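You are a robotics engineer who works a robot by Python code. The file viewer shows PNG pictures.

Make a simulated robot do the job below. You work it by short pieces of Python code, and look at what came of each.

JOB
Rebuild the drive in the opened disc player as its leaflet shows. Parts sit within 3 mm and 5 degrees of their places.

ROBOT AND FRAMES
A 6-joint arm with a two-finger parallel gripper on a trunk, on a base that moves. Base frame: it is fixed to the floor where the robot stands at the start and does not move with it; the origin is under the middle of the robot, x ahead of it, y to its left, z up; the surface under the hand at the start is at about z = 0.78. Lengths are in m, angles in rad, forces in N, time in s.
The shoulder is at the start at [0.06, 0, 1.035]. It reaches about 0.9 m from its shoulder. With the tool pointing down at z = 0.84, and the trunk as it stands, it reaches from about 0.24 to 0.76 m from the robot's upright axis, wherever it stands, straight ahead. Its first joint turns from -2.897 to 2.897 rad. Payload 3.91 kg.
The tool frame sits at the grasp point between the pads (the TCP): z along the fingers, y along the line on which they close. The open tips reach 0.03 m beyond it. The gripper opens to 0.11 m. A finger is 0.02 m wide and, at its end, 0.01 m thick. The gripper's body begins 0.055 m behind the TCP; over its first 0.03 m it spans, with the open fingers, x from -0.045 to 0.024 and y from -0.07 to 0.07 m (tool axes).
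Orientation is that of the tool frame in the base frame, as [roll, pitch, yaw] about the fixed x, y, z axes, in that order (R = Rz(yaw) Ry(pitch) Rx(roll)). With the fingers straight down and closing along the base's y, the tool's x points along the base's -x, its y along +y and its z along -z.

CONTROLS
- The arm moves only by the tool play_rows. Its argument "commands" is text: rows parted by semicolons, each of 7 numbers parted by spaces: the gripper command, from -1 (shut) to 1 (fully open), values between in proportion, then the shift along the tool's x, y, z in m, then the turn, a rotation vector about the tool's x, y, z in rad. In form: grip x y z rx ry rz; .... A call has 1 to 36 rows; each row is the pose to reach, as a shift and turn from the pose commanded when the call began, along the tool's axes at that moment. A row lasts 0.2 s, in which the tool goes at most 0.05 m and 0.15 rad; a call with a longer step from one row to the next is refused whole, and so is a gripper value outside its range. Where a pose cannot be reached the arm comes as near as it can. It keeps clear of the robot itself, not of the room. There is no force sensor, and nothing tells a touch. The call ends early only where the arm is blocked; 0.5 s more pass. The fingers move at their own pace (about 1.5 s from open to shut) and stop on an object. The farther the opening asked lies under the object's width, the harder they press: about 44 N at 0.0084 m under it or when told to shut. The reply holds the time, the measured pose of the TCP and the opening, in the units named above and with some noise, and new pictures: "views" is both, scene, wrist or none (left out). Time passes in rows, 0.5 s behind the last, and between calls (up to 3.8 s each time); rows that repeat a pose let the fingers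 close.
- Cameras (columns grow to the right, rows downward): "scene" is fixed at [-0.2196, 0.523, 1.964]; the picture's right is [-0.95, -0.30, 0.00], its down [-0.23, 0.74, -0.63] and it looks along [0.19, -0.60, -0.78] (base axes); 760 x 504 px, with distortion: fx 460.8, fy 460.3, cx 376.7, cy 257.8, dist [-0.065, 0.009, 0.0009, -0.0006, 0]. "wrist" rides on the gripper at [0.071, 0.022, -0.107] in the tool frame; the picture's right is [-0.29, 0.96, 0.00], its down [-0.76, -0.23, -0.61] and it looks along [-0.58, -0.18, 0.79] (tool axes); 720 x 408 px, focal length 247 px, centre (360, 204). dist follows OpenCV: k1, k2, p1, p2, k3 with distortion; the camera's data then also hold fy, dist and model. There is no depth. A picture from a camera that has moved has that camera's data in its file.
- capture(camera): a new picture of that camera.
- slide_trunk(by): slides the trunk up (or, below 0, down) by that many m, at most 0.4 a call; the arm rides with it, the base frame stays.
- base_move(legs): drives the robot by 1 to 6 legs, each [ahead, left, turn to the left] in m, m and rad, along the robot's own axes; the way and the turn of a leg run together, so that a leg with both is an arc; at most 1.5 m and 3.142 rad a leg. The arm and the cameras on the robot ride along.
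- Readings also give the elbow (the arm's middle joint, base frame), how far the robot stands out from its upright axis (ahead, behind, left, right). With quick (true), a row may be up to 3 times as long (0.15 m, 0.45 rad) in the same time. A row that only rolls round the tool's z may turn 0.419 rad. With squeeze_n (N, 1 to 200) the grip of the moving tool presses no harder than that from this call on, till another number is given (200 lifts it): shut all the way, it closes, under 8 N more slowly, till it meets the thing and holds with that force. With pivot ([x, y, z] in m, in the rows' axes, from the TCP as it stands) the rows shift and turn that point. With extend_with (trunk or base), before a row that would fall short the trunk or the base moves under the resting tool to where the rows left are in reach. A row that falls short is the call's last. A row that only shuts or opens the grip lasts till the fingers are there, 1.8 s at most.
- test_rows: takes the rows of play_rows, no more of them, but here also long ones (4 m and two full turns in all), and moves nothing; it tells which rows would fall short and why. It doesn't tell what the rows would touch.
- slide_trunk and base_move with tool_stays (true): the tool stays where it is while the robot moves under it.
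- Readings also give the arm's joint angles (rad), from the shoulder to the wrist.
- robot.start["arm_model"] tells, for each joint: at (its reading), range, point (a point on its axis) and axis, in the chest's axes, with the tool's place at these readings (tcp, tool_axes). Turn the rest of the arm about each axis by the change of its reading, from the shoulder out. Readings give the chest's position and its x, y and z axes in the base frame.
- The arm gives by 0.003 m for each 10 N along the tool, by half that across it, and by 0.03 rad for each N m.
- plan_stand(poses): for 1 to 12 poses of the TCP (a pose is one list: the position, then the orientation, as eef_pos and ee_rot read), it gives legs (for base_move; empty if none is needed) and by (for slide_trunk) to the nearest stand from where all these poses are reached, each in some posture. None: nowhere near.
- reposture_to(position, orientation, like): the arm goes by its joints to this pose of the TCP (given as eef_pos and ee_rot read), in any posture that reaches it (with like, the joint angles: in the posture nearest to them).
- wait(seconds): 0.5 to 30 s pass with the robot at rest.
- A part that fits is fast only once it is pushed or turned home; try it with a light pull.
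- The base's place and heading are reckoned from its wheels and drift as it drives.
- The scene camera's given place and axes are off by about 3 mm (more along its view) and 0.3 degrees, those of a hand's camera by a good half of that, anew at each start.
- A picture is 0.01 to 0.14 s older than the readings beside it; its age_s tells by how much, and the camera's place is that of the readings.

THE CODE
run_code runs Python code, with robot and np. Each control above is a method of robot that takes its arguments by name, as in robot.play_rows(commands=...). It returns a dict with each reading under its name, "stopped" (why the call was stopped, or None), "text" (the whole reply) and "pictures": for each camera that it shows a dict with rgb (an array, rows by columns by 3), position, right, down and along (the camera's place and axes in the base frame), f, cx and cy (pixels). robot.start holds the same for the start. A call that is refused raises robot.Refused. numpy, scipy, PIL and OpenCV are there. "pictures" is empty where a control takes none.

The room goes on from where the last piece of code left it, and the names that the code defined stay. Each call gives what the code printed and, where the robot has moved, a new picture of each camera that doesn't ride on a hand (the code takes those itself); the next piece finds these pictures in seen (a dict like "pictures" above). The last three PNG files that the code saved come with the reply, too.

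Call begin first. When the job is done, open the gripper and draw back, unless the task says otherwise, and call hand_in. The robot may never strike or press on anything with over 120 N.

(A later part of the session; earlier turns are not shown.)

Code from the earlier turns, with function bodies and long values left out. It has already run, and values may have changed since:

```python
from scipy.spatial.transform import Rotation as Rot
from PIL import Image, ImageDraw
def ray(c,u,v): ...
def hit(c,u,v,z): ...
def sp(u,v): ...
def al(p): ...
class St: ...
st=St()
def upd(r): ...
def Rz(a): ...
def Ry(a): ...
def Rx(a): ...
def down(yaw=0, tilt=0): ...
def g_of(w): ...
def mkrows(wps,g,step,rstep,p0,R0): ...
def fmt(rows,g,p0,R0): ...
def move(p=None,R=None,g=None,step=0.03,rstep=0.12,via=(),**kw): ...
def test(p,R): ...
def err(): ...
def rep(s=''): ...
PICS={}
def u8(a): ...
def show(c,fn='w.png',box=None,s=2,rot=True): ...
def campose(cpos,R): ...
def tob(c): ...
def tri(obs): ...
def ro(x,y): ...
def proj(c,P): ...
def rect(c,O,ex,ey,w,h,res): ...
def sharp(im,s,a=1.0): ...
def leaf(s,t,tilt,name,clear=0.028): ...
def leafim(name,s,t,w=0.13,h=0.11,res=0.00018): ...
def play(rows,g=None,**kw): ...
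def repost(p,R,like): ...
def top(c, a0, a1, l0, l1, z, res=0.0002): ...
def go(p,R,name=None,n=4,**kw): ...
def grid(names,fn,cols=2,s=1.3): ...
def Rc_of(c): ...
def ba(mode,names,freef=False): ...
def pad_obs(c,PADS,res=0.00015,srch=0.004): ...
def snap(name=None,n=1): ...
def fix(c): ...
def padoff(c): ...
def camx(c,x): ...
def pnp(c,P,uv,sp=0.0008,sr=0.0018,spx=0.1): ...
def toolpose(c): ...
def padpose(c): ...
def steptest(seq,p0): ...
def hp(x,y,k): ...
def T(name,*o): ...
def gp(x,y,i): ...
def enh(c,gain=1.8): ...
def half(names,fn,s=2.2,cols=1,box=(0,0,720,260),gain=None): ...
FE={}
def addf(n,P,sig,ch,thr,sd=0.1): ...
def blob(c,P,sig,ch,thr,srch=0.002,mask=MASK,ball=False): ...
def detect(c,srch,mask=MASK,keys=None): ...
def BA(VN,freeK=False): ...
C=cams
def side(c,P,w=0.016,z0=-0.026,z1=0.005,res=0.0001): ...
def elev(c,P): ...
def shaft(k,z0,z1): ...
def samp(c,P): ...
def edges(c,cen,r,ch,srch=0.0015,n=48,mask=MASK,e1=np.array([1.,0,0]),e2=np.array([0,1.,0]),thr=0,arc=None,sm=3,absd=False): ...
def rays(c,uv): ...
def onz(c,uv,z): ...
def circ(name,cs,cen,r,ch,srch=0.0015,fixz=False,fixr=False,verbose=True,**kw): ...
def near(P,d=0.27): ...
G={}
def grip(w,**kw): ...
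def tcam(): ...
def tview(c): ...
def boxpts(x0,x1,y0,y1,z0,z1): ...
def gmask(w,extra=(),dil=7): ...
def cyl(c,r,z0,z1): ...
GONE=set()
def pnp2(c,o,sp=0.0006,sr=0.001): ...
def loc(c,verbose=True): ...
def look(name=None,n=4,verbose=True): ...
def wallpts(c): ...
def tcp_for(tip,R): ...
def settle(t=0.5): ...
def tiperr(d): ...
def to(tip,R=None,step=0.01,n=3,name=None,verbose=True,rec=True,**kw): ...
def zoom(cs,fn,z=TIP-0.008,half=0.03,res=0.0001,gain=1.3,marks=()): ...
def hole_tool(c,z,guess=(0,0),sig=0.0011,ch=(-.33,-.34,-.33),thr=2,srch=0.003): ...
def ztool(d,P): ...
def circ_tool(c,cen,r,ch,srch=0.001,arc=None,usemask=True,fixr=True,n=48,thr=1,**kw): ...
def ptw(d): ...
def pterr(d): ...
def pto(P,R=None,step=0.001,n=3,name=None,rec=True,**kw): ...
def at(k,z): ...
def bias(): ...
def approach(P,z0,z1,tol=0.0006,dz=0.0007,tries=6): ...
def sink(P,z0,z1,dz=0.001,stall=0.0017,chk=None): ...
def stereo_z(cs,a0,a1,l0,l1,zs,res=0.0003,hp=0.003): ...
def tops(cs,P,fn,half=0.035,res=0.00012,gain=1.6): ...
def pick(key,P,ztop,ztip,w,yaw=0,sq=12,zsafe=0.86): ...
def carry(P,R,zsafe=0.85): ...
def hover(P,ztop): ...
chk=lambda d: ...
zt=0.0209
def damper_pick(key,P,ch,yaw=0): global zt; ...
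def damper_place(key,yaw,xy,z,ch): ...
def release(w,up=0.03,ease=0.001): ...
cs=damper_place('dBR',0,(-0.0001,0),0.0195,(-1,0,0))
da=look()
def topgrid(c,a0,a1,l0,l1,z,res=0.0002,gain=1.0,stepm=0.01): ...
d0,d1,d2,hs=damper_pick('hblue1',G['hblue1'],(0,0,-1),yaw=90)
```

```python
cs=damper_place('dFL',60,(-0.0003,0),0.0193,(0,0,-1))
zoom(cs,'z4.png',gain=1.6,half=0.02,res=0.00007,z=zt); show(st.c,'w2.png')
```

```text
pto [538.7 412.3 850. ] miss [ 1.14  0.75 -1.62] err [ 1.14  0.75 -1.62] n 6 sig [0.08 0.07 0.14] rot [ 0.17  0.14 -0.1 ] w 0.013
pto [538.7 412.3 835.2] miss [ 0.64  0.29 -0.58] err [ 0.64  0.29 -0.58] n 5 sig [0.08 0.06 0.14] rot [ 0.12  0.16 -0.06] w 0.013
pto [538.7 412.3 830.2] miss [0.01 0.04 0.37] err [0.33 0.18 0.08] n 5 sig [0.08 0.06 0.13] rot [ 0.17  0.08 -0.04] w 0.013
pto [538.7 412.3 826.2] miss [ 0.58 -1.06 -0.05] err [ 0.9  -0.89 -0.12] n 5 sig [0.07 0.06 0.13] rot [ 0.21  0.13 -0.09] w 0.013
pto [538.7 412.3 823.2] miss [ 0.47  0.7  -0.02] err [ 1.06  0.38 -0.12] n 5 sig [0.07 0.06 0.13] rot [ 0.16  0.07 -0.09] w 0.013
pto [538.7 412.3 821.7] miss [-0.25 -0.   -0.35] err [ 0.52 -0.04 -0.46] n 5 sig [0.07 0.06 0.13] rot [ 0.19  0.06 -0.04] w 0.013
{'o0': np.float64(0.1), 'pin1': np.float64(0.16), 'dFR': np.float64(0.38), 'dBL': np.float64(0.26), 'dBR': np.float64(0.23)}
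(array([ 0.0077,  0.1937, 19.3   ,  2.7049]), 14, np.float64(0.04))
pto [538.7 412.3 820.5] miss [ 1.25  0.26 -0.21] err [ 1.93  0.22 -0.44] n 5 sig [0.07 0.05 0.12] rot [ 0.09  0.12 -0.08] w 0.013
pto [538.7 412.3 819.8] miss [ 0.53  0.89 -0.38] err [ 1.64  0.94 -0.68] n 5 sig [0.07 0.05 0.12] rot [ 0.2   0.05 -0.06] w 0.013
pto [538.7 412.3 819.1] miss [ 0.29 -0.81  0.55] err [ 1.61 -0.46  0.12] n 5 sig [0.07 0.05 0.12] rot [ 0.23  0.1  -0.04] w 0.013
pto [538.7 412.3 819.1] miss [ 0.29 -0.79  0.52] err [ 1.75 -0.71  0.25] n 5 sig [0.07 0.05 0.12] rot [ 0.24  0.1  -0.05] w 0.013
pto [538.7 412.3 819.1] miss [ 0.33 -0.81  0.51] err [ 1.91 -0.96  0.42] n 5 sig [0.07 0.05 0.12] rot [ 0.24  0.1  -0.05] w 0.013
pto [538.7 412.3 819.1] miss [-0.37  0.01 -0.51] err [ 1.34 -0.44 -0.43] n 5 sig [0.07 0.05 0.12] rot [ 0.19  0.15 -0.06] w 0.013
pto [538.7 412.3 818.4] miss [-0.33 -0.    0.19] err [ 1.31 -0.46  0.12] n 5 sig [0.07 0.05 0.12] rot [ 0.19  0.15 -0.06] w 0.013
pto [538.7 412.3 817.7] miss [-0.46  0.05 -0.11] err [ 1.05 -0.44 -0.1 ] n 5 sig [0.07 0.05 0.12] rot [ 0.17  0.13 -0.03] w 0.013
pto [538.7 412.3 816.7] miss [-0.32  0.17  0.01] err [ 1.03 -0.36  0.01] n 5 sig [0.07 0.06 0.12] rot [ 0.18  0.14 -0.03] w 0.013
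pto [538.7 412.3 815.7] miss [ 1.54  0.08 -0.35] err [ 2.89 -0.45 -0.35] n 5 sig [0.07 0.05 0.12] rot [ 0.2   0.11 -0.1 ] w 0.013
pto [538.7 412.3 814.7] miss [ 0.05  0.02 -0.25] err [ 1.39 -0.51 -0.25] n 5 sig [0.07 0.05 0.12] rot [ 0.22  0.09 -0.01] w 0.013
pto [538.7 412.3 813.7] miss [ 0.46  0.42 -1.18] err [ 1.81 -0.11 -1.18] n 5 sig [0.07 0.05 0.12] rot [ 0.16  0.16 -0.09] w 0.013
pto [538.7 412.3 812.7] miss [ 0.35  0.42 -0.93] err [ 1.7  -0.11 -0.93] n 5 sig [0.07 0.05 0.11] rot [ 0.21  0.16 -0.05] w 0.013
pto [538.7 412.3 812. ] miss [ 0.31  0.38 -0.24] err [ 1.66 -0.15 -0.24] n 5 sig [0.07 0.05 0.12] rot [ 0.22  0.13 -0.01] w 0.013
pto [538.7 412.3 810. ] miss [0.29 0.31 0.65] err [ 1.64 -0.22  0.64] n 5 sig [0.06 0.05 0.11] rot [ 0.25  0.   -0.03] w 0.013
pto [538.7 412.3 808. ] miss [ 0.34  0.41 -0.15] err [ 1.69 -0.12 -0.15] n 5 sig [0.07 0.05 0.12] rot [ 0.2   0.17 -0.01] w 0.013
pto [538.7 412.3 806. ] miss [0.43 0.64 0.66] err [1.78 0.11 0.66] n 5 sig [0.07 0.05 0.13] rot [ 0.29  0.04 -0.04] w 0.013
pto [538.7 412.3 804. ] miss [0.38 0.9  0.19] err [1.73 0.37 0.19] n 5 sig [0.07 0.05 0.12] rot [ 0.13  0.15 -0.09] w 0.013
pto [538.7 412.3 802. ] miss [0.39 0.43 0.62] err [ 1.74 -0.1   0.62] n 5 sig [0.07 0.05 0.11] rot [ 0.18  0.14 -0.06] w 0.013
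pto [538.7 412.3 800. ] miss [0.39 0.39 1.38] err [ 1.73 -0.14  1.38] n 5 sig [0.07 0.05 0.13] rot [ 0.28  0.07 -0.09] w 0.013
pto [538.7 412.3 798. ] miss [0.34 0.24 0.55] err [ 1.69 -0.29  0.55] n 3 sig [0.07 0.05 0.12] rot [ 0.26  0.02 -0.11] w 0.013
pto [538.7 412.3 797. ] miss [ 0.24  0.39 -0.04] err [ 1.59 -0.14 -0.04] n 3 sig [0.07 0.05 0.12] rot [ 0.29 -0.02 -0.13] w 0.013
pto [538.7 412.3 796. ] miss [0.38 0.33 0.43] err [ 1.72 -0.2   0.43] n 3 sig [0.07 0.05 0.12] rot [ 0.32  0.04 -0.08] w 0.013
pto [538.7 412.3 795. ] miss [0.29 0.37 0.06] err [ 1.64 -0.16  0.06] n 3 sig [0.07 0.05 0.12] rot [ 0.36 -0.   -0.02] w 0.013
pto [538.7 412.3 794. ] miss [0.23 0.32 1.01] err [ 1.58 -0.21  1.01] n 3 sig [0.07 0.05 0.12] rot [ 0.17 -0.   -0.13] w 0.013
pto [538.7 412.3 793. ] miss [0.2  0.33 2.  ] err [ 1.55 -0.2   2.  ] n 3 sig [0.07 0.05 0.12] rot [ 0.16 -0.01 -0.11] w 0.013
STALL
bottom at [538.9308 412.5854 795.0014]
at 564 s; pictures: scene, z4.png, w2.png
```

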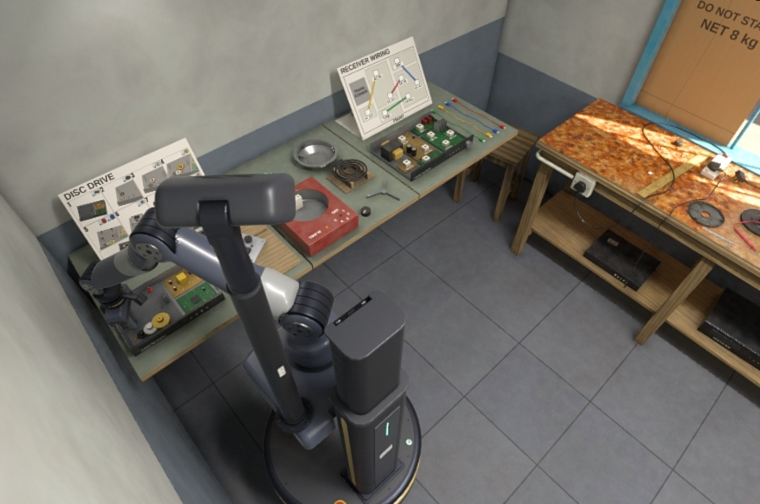

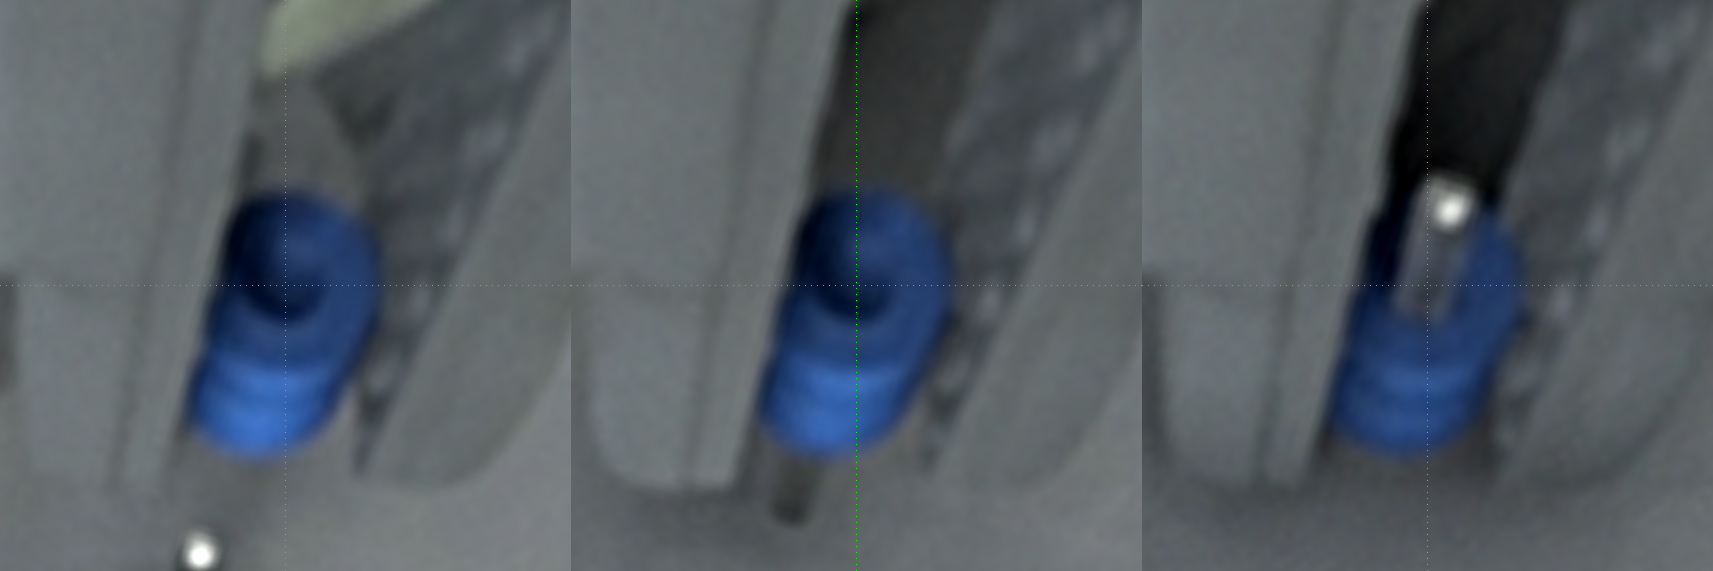

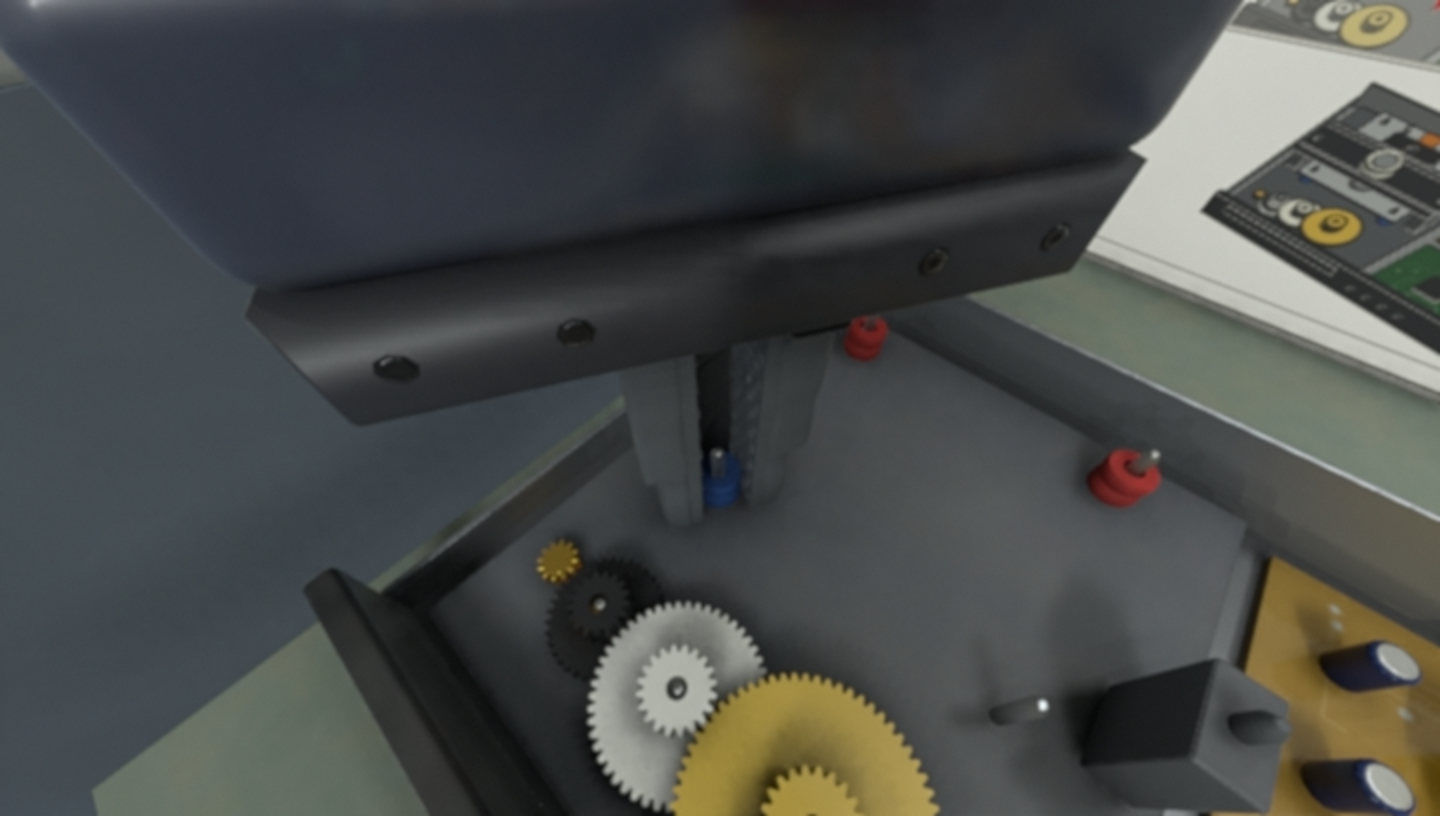

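```python
release(0.018,0.065,0.002); GONE.discard('dFL'); da=look()
d0,d1,d2,hs=damper_pick('hblue2',G['hblue2'],(0,0,-1),yaw=0)
print(d0['res'])
zoom([d0,d1,d2],'z3.png',gain=1.3,half=0.02,res=0.00007,z=zt)
```

```text
loc n 6 med 0.18 tip [538.29 412.45 861.56] sig [0.09 0.08 0.16] tip-cmd [ 1.05 -0.08 -0.54] rot [ 0.11 -0.04 -0.03]
to [670.5 -90.4 817.5] miss [ 2.42 -2.34 -0.26] n 2 sig [0.17 0.16 0.37] rot [0.23 0.06 0.08] w 0.0248
to [670.5 -90.4 807.5] miss [-0.47  1.04 -0.16] n 2 sig [0.17 0.15 0.35] rot [0.27 0.03 0.12] w 0.0248
to [670.5 -90.4 799.5] miss [0.37 0.15 0.99] n 2 sig [0.2  0.18 0.37] rot [0.33 0.03 0.05] w 0.0248
to [670.5 -90.4 791.5] miss [-0.66 -0.11  0.76] n 2 sig [0.17 0.16 0.33] rot [0.16 0.12 0.13] w 0.0248
to [670.5 -90.4 787.5] miss [ 0.15  0.08 -0.76] n 2 sig [0.17 0.16 0.31] rot [ 0.26 -0.03  0.09] w 0.0249
width 0.0127
loc n 1 med 0.05 tip [670.04 -90.68 787.36] sig [0.22 0.27 0.52] tip-cmd [ 0.37 -0.8   0.39] rot [0.04 0.11 0.13]
loc n 1 med 0.04 tip [669.97 -90.59 818.7 ] sig [0.21 0.24 0.55] tip-cmd [ 0.31 -0.71  0.73] rot [-0.04  0.01  0.1 ]
width 0.0127
zt 0.019256765770144197 [ 0.1459 -0.0283 18.6351]
hole (array([-0.2736, -0.4221, 18.6351,  2.6245]), 21, np.float64(0.06))
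hole (array([-1.0734,  0.1765, 19.2568,  2.6192]), 15, np.float64(0.06))
hole (array([-1.1872,  0.1487, 19.2568,  2.7059]), 14, np.float64(0.05))
{'hblue2': np.float64(0.79), 'ph3': np.float64(0.15)}
at 588 s; pictures: scene, z3.png
```

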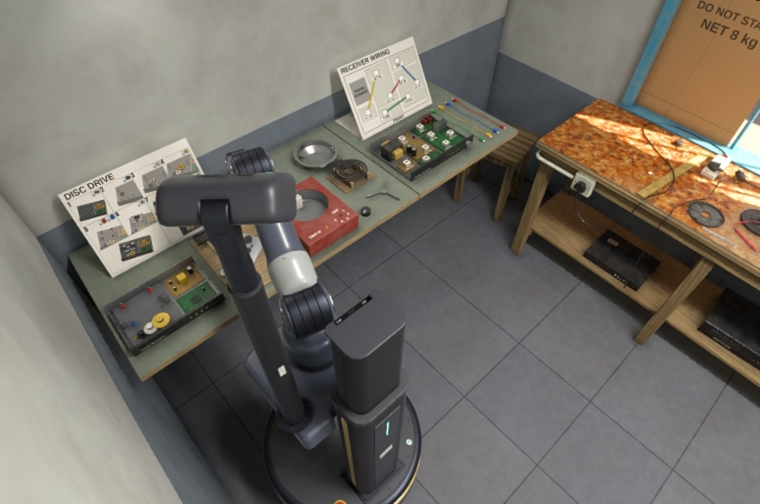

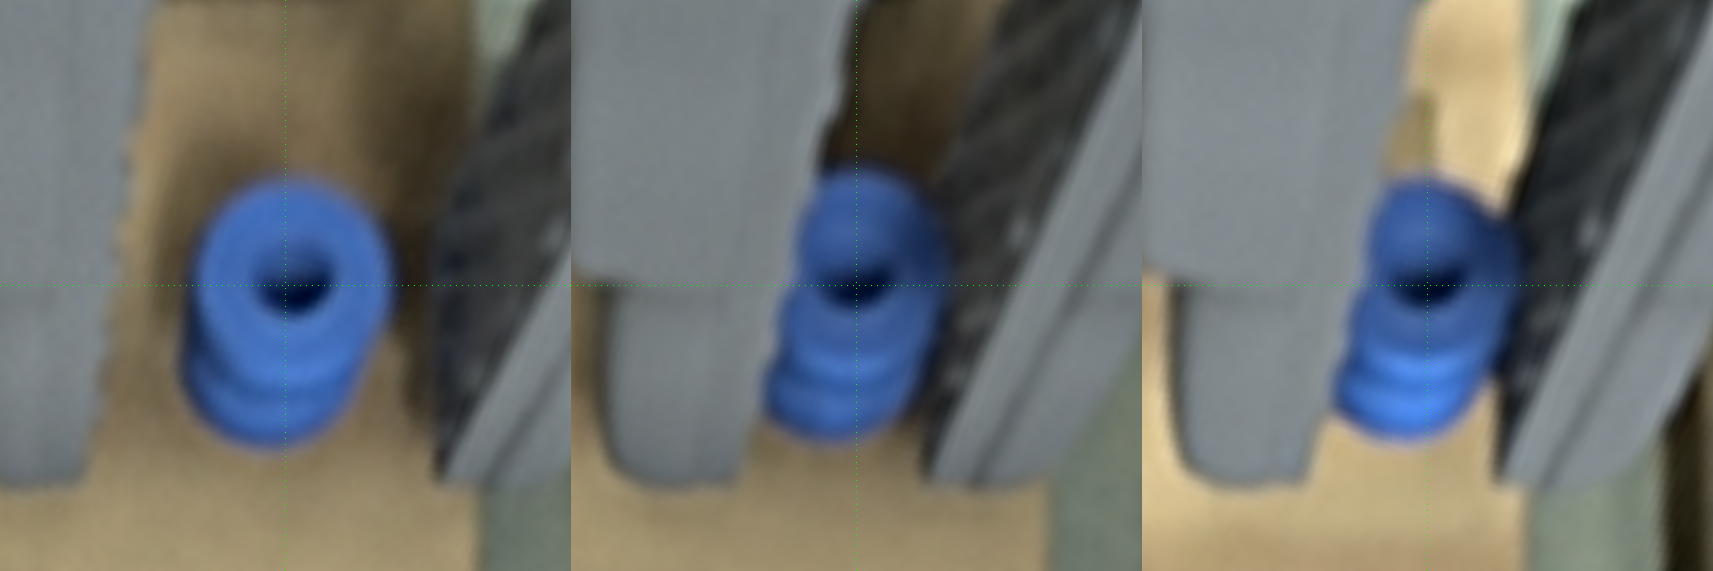

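```python
cs=damper_place('dFR',-55,(-0.001,0.00015),0.0190,(0,0,-1))
zoom(cs,'z4.png',gain=1.6,half=0.02,res=0.00007,z=zt); show(st.c,'w2.png')
```

```text
pto [539.3 322.5 850. ] miss [ 0.98  2.2  -0.96] err [ 0.98  2.2  -0.96] n 12 sig [0.07 0.06 0.08] rot [0.22 0.25 0.04] w 0.0127
pto [539.3 322.5 835.2] miss [0.56 0.74 0.93] err [0.56 0.74 0.93] n 11 sig [0.07 0.06 0.07] rot [-0.23 -0.14  0.06] w 0.0127
pto [539.3 322.5 830.2] miss [ 0.37  0.32 -1.23] err [ 0.65  0.69 -0.77] n 11 sig [0.06 0.05 0.06] rot [-0.23 -0.05  0.04] w 0.0127
pto [539.3 322.5 826.2] miss [-0.19  0.21 -0.6 ] err [ 0.3   0.77 -0.86] n 9 sig [0.07 0.06 0.06] rot [-0.24 -0.08  0.03] w 0.0127
pto [539.3 322.5 823.2] miss [-0.36  0.14  0.08] err [ 0.05  0.79 -0.45] n 10 sig [0.06 0.05 0.06] rot [-0.21 -0.04  0.03] w 0.0127
pto [539.3 322.5 821.7] miss [ 0.36 -0.4   0.68] err [0.62 0.31 0.18] n 10 sig [0.05 0.05 0.06] rot [-0.21 -0.02  0.06] w 0.0127
{'g3': np.float64(0.1), 'g9': np.float64(0.06), 'g10': np.float64(0.08), 'g11': np.float64(0.05), 'g12': np.float64(0.11), 'g15': np.float64(0.02), 'o1': np.float64(0.06), 'pin3': np.float64(0.08), 'dBL': np.float64(0.06), 'dBR': np.float64(0.28)}
(array([-1.3085,  0.3758, 19.    ,  2.544 ]), 21, np.float64(0.13))
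pto [539.3 322.5 820.5] miss [ 0.36 -0.26  1.03] err [0.75 0.3  0.77] n 10 sig [0.06 0.05 0.06] rot [-0.2  -0.06  0.05] w 0.0127
pto [539.3 322.5 819.8] miss [ 1.11 -0.77  0.88] err [ 1.63 -0.29  0.98] n 9 sig [0.06 0.05 0.06] rot [-0.22 -0.13  0.04] w 0.0127
pto [539.3 322.5 819.1] miss [ 0.65 -1.08 -0.13] err [ 1.56 -0.86  0.25] n 10 sig [0.05 0.05 0.06] rot [-0.16  0.    0.02] w 0.0127
pto [539.3 322.5 819.1] miss [ 0.62 -1.1  -0.13] err [ 1.76 -1.27  0.25] n 10 sig [0.05 0.04 0.06] rot [-0.15  0.01  0.03] w 0.0127
pto [539.3 322.5 819.1] miss [-0.11 -0.11 -0.83] err [ 1.27 -0.69 -0.44] n 9 sig [0.05 0.04 0.06] rot [-0.17 -0.1   0.05] w 0.0127
pto [539.3 322.5 818.4] miss [ 0.01  0.1  -0.96] err [ 1.4  -0.57 -0.82] n 9 sig [0.05 0.05 0.06] rot [-0.15 -0.    0.03] w 0.0127
pto [539.3 322.5 817.7] miss [-0.01  0.08 -0.28] err [ 1.42 -0.6  -0.48] n 9 sig [0.05 0.05 0.06] rot [-0.16 -0.    0.03] w 0.0127
pto [539.3 322.5 816.7] miss [-0.35 -0.04  0.28] err [ 1.1  -0.73 -0.04] n 8 sig [0.05 0.05 0.06] rot [-0.17 -0.    0.04] w 0.0127
pto [539.3 322.5 815.7] miss [-0.38  0.17  0.47] err [ 1.08 -0.52  0.14] n 8 sig [0.06 0.05 0.06] rot [-0.22 -0.09  0.03] w 0.0127
pto [539.3 322.5 814.7] miss [-0.36  0.25  0.53] err [ 1.09 -0.44  0.2 ] n 8 sig [0.05 0.05 0.06] rot [-0.24 -0.1   0.06] w 0.0127
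pto [539.3 322.5 813.7] miss [-0.35  0.26  1.57] err [ 1.1  -0.43  1.25] n 8 sig [0.05 0.05 0.06] rot [-0.23 -0.1   0.06] w 0.0127
pto [539.3 322.5 812.7] miss [-0.27  0.35  0.87] err [ 1.18 -0.34  0.55] n 8 sig [0.05 0.05 0.05] rot [-0.26 -0.11  0.03] w 0.0127
pto [539.3 322.5 812. ] miss [-0.29 -0.07  0.98] err [ 1.16 -0.76  0.66] n 8 sig [0.05 0.04 0.06] rot [-0.21 -0.2   0.03] w 0.0127
pto [539.3 322.5 810. ] miss [-0.31 -0.06  0.1 ] err [ 1.14 -0.75 -0.23] n 7 sig [0.06 0.05 0.06] rot [-0.19 -0.05  0.05] w 0.0127
pto [539.3 322.5 808. ] miss [-0.27 -0.06 -0.41] err [ 1.18 -0.74 -0.73] n 6 sig [0.06 0.05 0.05] rot [-0.2  -0.16  0.01] w 0.0127
pto [539.3 322.5 806. ] miss [-0.32  0.12  1.16] err [ 1.13 -0.56  0.83] n 6 sig [0.05 0.05 0.06] rot [-0.18 -0.22  0.03] w 0.0127
pto [539.3 322.5 804. ] miss [-0.34  0.15  0.24] err [ 1.11 -0.54 -0.09] n 5 sig [0.06 0.06 0.05] rot [-0.2  -0.15  0.08] w 0.0127
pto [539.3 322.5 802. ] miss [0.14 0.44 0.96] err [ 1.59 -0.24  0.64] n 5 sig [0.06 0.06 0.05] rot [-0.26 -0.08  0.06] w 0.0127
pto [539.3 322.5 800. ] miss [0.11 0.49 1.64] err [ 1.56 -0.19  1.31] n 5 sig [0.06 0.05 0.05] rot [-0.31 -0.14  0.  ] w 0.0127
pto [539.3 322.5 798. ] miss [0.14 0.51 1.82] err [ 1.59 -0.18  1.49] n 5 sig [0.06 0.05 0.05] rot [-0.39 -0.11  0.  ] w 0.0127
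pto [539.3 322.5 797. ] miss [0.09 0.47 1.97] err [ 1.54 -0.21  1.65] n 6 sig [0.04 0.04 0.05] rot [-0.28 -0.12  0.02] w 0.0127
STALL
bottom at [539.4026 322.9337 798.9745]
at 625 s; pictures: scene, z4.png, w2.png
```

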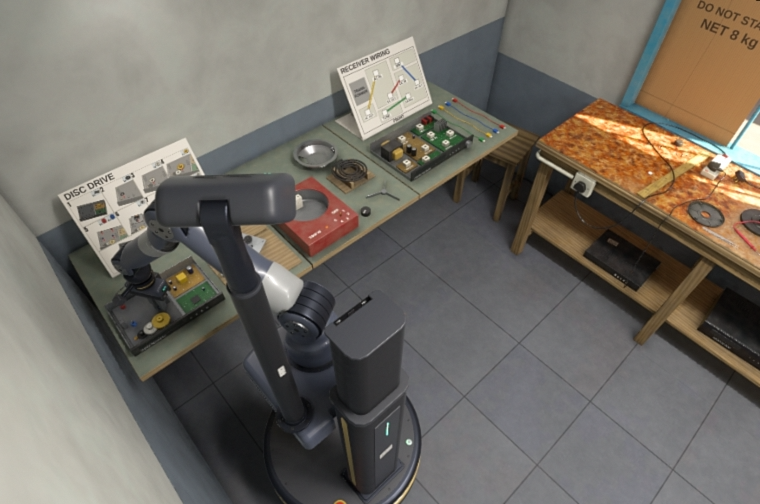

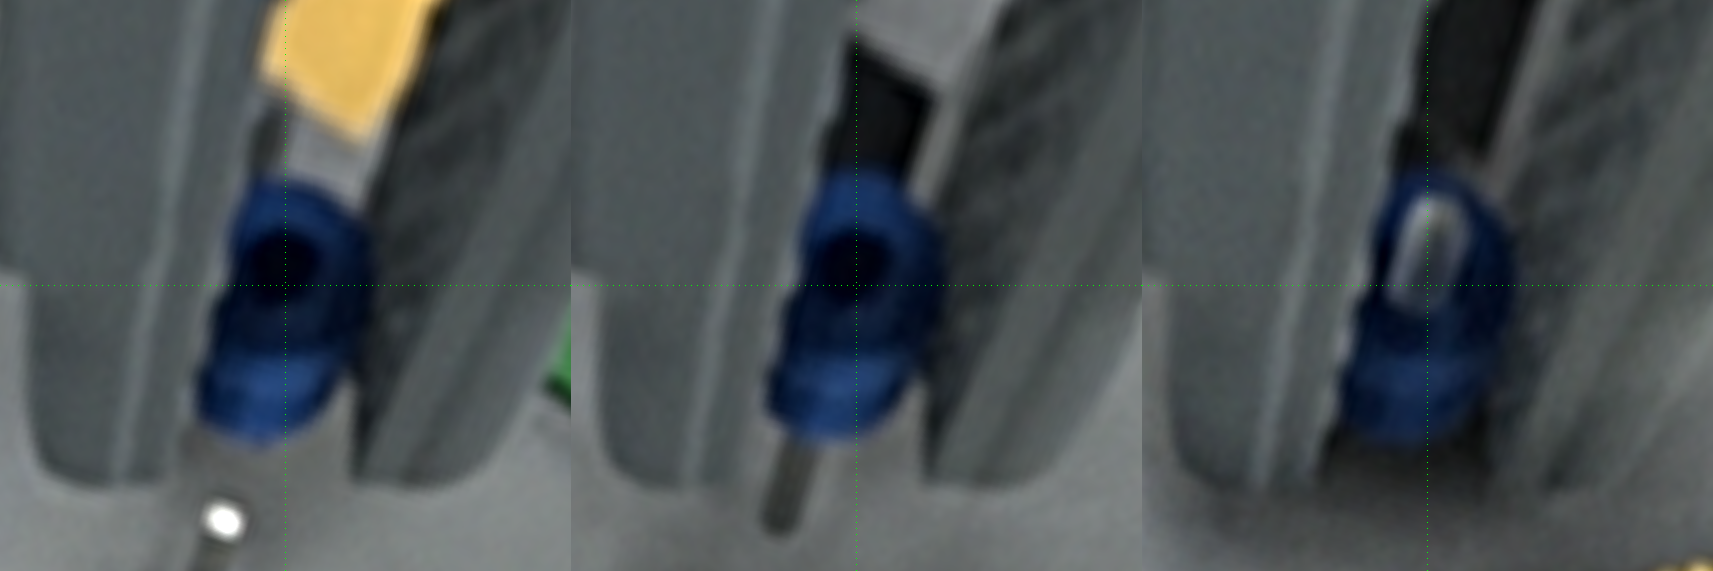

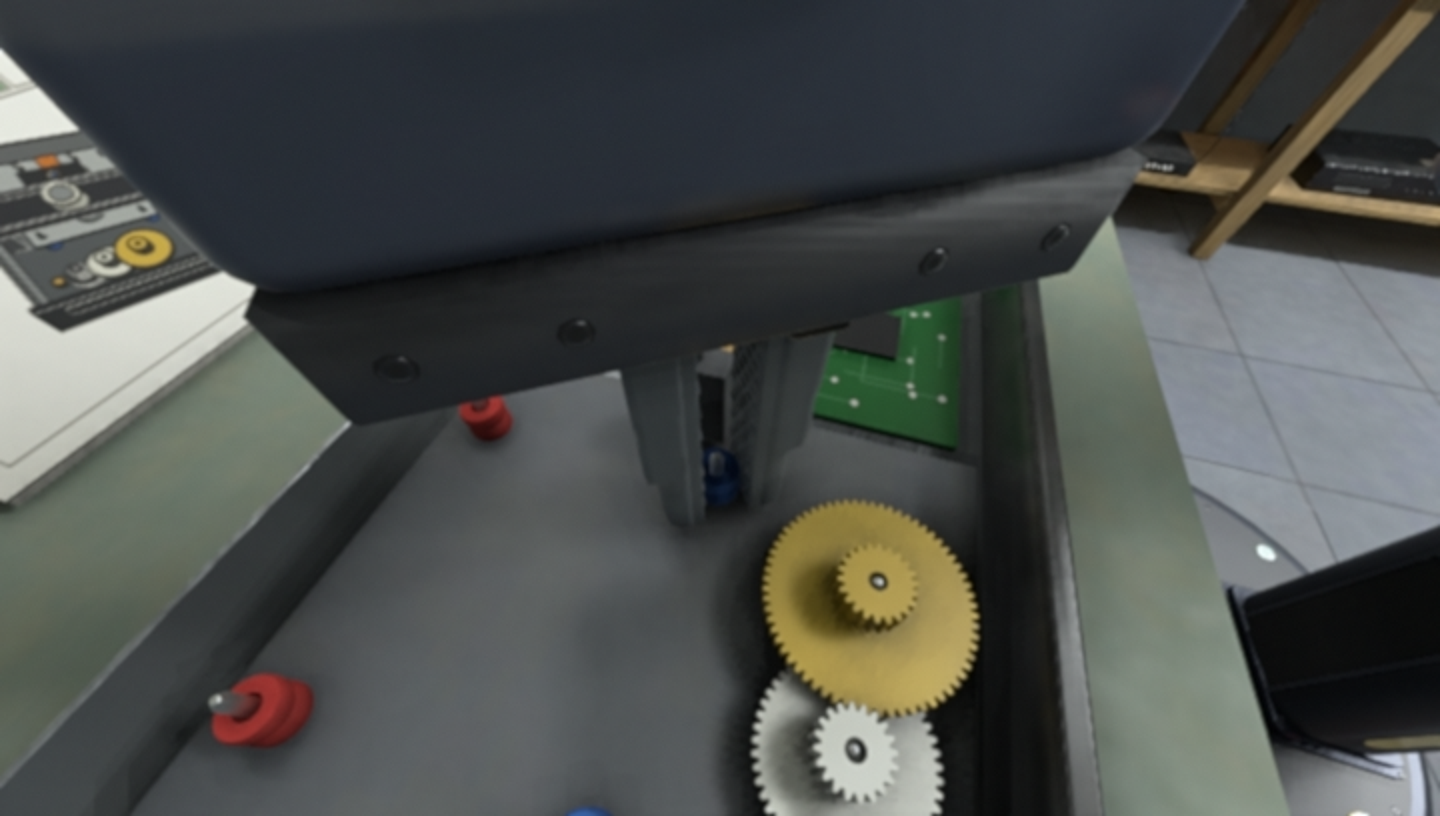

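```python
sink(FE['dFR']['P'],0.797,0.792,stall=0.003)
```

```text
pto [539.3 322.5 796. ] miss [0.02 0.44 1.83] err [ 1.47 -0.24  1.5 ] n 6 sig [0.04 0.04 0.05] rot [-0.29 -0.16  0.04] w 0.0127
pto [539.3 322.5 795. ] miss [0.02 0.44 1.83] err [ 1.47 -0.25  1.5 ] n 6 sig [0.04 0.04 0.05] rot [-0.31 -0.2   0.03] w 0.0127
pto [539.3 322.5 794. ] miss [0.05 0.42 1.46] err [ 1.51 -0.26  1.14] n 6 sig [0.05 0.04 0.05] rot [-0.21 -0.11  0.06] w 0.0127
pto [539.3 322.5 793. ] miss [0.05 0.43 2.46] err [ 1.5  -0.26  2.13] n 6 sig [0.05 0.04 0.05] rot [-0.19 -0.11  0.06] w 0.0127
pto [539.3 322.5 792. ] miss [0.05 0.42 3.44] err [ 1.5  -0.27  3.11] n 6 sig [0.05 0.04 0.05] rot [-0.18 -0.12  0.06] w 0.0127
STALL
at 629 s; pictures: scene
```

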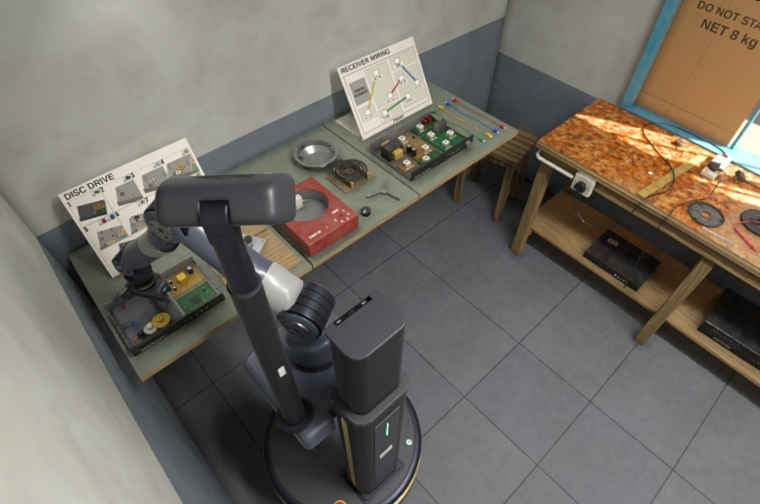

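```python
release(0.018,0.065,0.003); GONE.discard('dFR'); GONE.discard('pinion'); GONE.discard('pin2')
grip(0.11)
go([0.60,0.35,0.89],down(0)); da=look('v3',6)
go([0.55,0.31,0.89],down(45)); db=look('v4',6)
for k,ch in (('dBL',(1,-1,0)),('dBR',(1,-1,0)),('dFL',(-1,0,1)),('dFR',(-1,0,1))):
    try:
        x=circ(k,[da,db],at(k,0.8072),0.0067,ch,0.001,thr=3,arc=lambda t:t>-0.3,fixr=True); print('   off',((x[:2]-FE[k]['P'][:2])*1000).round(2))
    except Exception as e: print(k,e)
Image.fromarray(np.hstack([u8(top(c,0.45,0.66,0.27,0.47,0.807,0.00025)*1.5) for c in (da,db)])).save('t1.png')
move([0.57,0.15,0.90],down(60))
for n,p,y in (('m1',[0.575,0.03,0.875],122),('m2',[0.60,0.02,0.885],180),('m3',[0.60,0.02,0.875],75),('m4',[0.61,0.0,0.875],30),('m5',[0.60,0.0,0.875],-30)):
    go(p,down(y)); look(n,6)
half(['m1','m2','m3','m4','m5'],'h1.png',s=1.5,cols=2)
```

```text
p [0.6017 0.3495 0.8882] err mm [ 1.75 -0.45 -1.8 ] deg [-0.21  0.34 -0.1 ] w 0.1097 q [-0.5   0.98  0.    1.02  0.    1.14  0.52] t 640.5
loc n 18 med 0.06 tip [602.28 349.28 860.04] sig [0.07 0.07 0.16] tip-cmd [ 2.28 -0.72 -0.56] rot [-0.09  0.32 -0.07]
 p [0.5482 0.3102 0.8905] err mm [-1.84  0.24  0.5 ] deg [-0.06  0.11 -0.06] w 0.1097 q [-0.49  0.83  0.    1.32  0.    1.   -0.28] t 642.8
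loc n 15 med 0.12 tip [549.93 309.92 860.81] sig [0.07 0.06 0.1 ] tip-cmd [-0.07 -0.08  0.21] rot [ 0.05  0.1  -0.05]
dBL [599.61 404.74 850.77   6.7 ] views 1 n 11 mad 0.03
   off [-21.14  -8.14]
dBR [621.81 323.16 808.31   6.7 ] views 2 n 57 mad 0.143
   off [0.34 0.13]
dFL [539.11 413.04 805.31   6.7 ] views 1 n 16 mad 0.023
   off [0.38 0.79]
dFR [539.12 322.79 808.29   6.7 ] views 2 n 59 mad 0.065
   off [-0.2   0.33]
 p [0.5753 0.0294 0.8749] err mm [ 0.28 -0.65 -0.1 ] deg [-0.13 -0.12  0.01] w 0.1097 q [ 0.09  0.78  0.    1.48  0.    0.88 -2.2 ] t 647.7
loc n 4 med 0.11 tip [575.63  29.01 845.55] sig [0.1  0.12 0.29] tip-cmd [ 0.63 -0.99 -0.05] rot [ 0.01 -0.14 -0.03]
STOPPED time_s: 649.6
eef_pos: [0.527, -0.28, 0.8835]
ee_rot: [3.133, -0.003, -0.732]
gripper_width: 0.1097
joint angles: [0.091, 0.805, 0.0, 1.391, -0.01, 0.944, -3.011]
elbow: [0.3154, -0.1325, 1.3099]
out of reach, approached as far as the arm can: row 8 (row 8: joint 6 at its end (1 is at the shoulder); short by 0.003 m and 0.087 rad)
joints allow a turn about the tool's z of: [5.934, 0.0]
trunk travel left (down, up): [-0.475, 0.115]
robot x, y, heading: [0.0645, 0.0349, -0.515]
stands out: [0.648, 0.296, 0.296, 0.296]
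chest position: [0.0658, 0.0346, 1.0339]
chest axes: [[0.8704, -0.4923, -0.001], [0.4923, 0.8704, -0.0004], [0.001, -0.0001, 1.0]]
Traceback (most recent call last):
  File "code56", line 13, in <module>
    go(p,down(y)); look(n,6)
    ~~^^^^^^^^^^^
  File "code14", line 3, in go
    move(p,R,**kw)
    ~~~~^^^^^^^^^^
  File "code5", line 39, in move
    return play(mkrows(wps,g,step,rstep,st.cp,st.cR),g,**kw)
  File "code11", line 10, in play
    print('STOPPED',r['text']); st.cp,st.cR=st.p.copy(),st.R.copy(); raise RuntimeError('stopped')
                                                                     ^^^^^^^^^^^^^^^^^^^^^^^^^^^^^
RuntimeError: stopped
at 650 s; pictures: scene, t1.png
```

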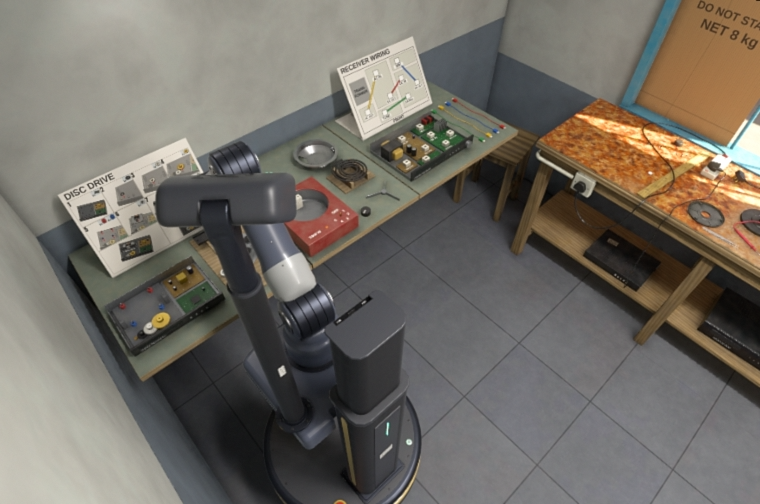

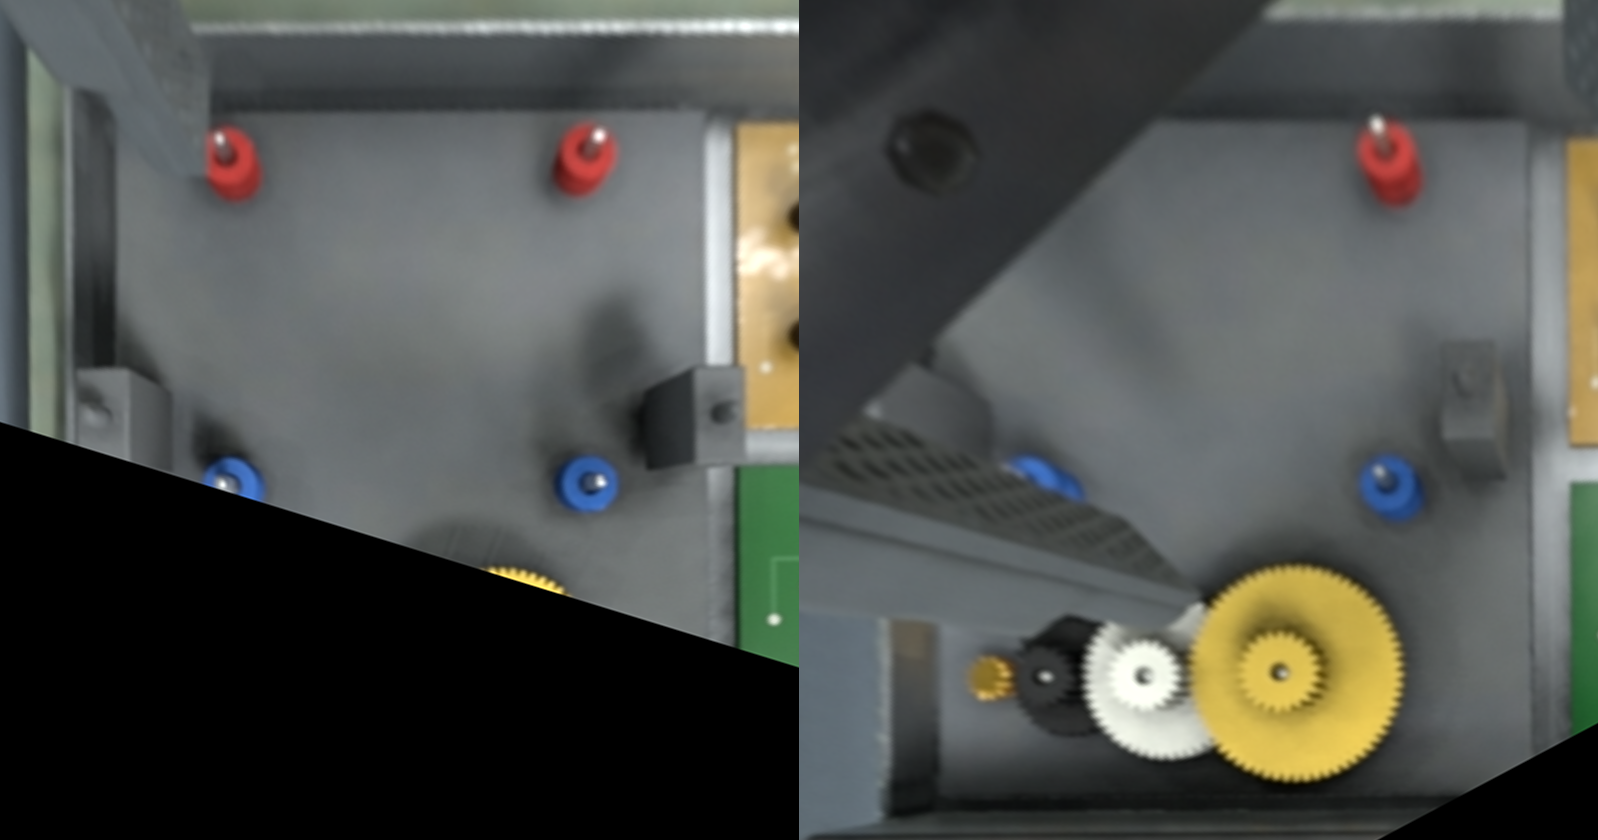

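```python
look('m2',6)
for n,p,y in (('m3',[0.60,0.02,0.875],75),('m4',[0.61,0.0,0.875],30),('m5',[0.60,0.0,0.875],-30)):
    go(p,down(y)); look(n,6)
half(['m1','m2','m3','m4','m5'],'h1.png',s=1.4,cols=2)
```

```text
loc n 6 med 0.075 tip [596.42  23.9  854.15] sig [0.13 0.12 0.22] tip-cmd [0.11 0.03 0.05] rot [-0.07  0.08 -0.  ]
 p [0.5988 0.0186 0.8732] err mm [-1.16 -1.43 -1.8 ] deg [-0.1   0.06 -0.26] w 0.1097 q [ 0.1   0.83  0.    1.38  0.    0.94 -1.4 ] t 653.3
loc n 4 med 0.16 tip [599.39  17.92 843.87] sig [0.1  0.13 0.3 ] tip-cmd [-0.61 -2.08 -1.73] rot [-0.02  0.18 -0.21]
 p [ 0.609  -0.0005  0.875 ] err mm [-1.04 -0.54  0.  ] deg [ 0.19 -0.02 -0.02] w 0.1097 q [ 0.14  0.85  0.    1.33  0.    0.96 -0.65] t 655.6
loc n 16 med 0.065 tip [609.18  -0.81 845.23] sig [0.08 0.08 0.16] tip-cmd [-0.82 -0.81 -0.37] rot [ 0.23  0.06 -0.05]
 p [ 0.599  -0.0013  0.8738] err mm [-1.03 -1.28 -1.2 ] deg [-0.14 -0.05 -0.18] w 0.1097 q [ 0.14  0.83  0.    1.37 -0.    0.94  0.4 ] t 658.2
loc n 5 med 0.2 tip [599.02  -1.02 844.62] sig [0.09 0.1  0.27] tip-cmd [-0.98 -1.02 -0.98] rot [-0.14  0.03 -0.28]
at 658 s; pictures: scene
```

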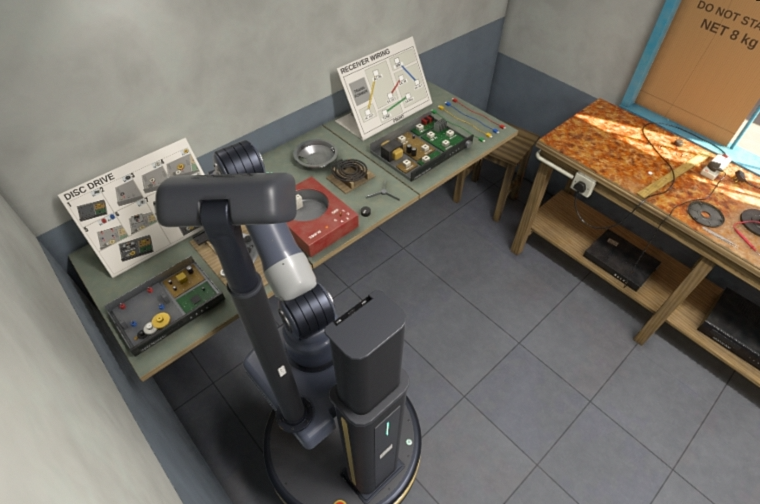

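```python
h=np.array([FE[k]['P'] for k in('ph1','ph4','ph2','ph3')])
HM=np.array([[.041,.045,0],[.041,-.045,0],[-.041,.045,0],[-.041,-.045,0]])
Rp=Rot.align_vectors(h-h.mean(0),HM)[0].as_matrix(); Op=h.mean(0); print(Op,Rot.from_matrix(Rp).as_euler('ZYX',degrees=True),((h-Op)@Rp-HM)*1000)
def inframe(c,O,R):
    d=dict(c); d['position']=R.T@(c['position']-O)
    for k in('right','down','along'): d[k]=R.T@c[k]
    return d
MV=[C['b3'],C['b4']]+[PICS[n] for n in('m1','m2','m3','m4','m5')]
rows=[]
for z in (0,0.012):
    rows.append(np.hstack([topgrid(inframe(c,Op,Rp),-0.058,0.058,-0.062,0.062,z,0.00022) for c in (MV[0],MV[2],MV[4],MV[6])]))
Image.fromarray(np.vstack(rows)).save('t4.png')
print(Rp.T@(FE['lens']['P']-Op)*1000)
```

```text
[0.5819 0.0033 0.7947] [121.8376   3.5362  -3.6796] [[-0.0397  0.125  -0.1666]
 [-0.0459  0.1168  0.1666]
 [ 0.26   -0.0791  0.1666]
 [-0.1744 -0.1627 -0.1666]]
[16.0032  0.1177 13.4373]
at 658 s; pictures: none, as the robot has not moved
```

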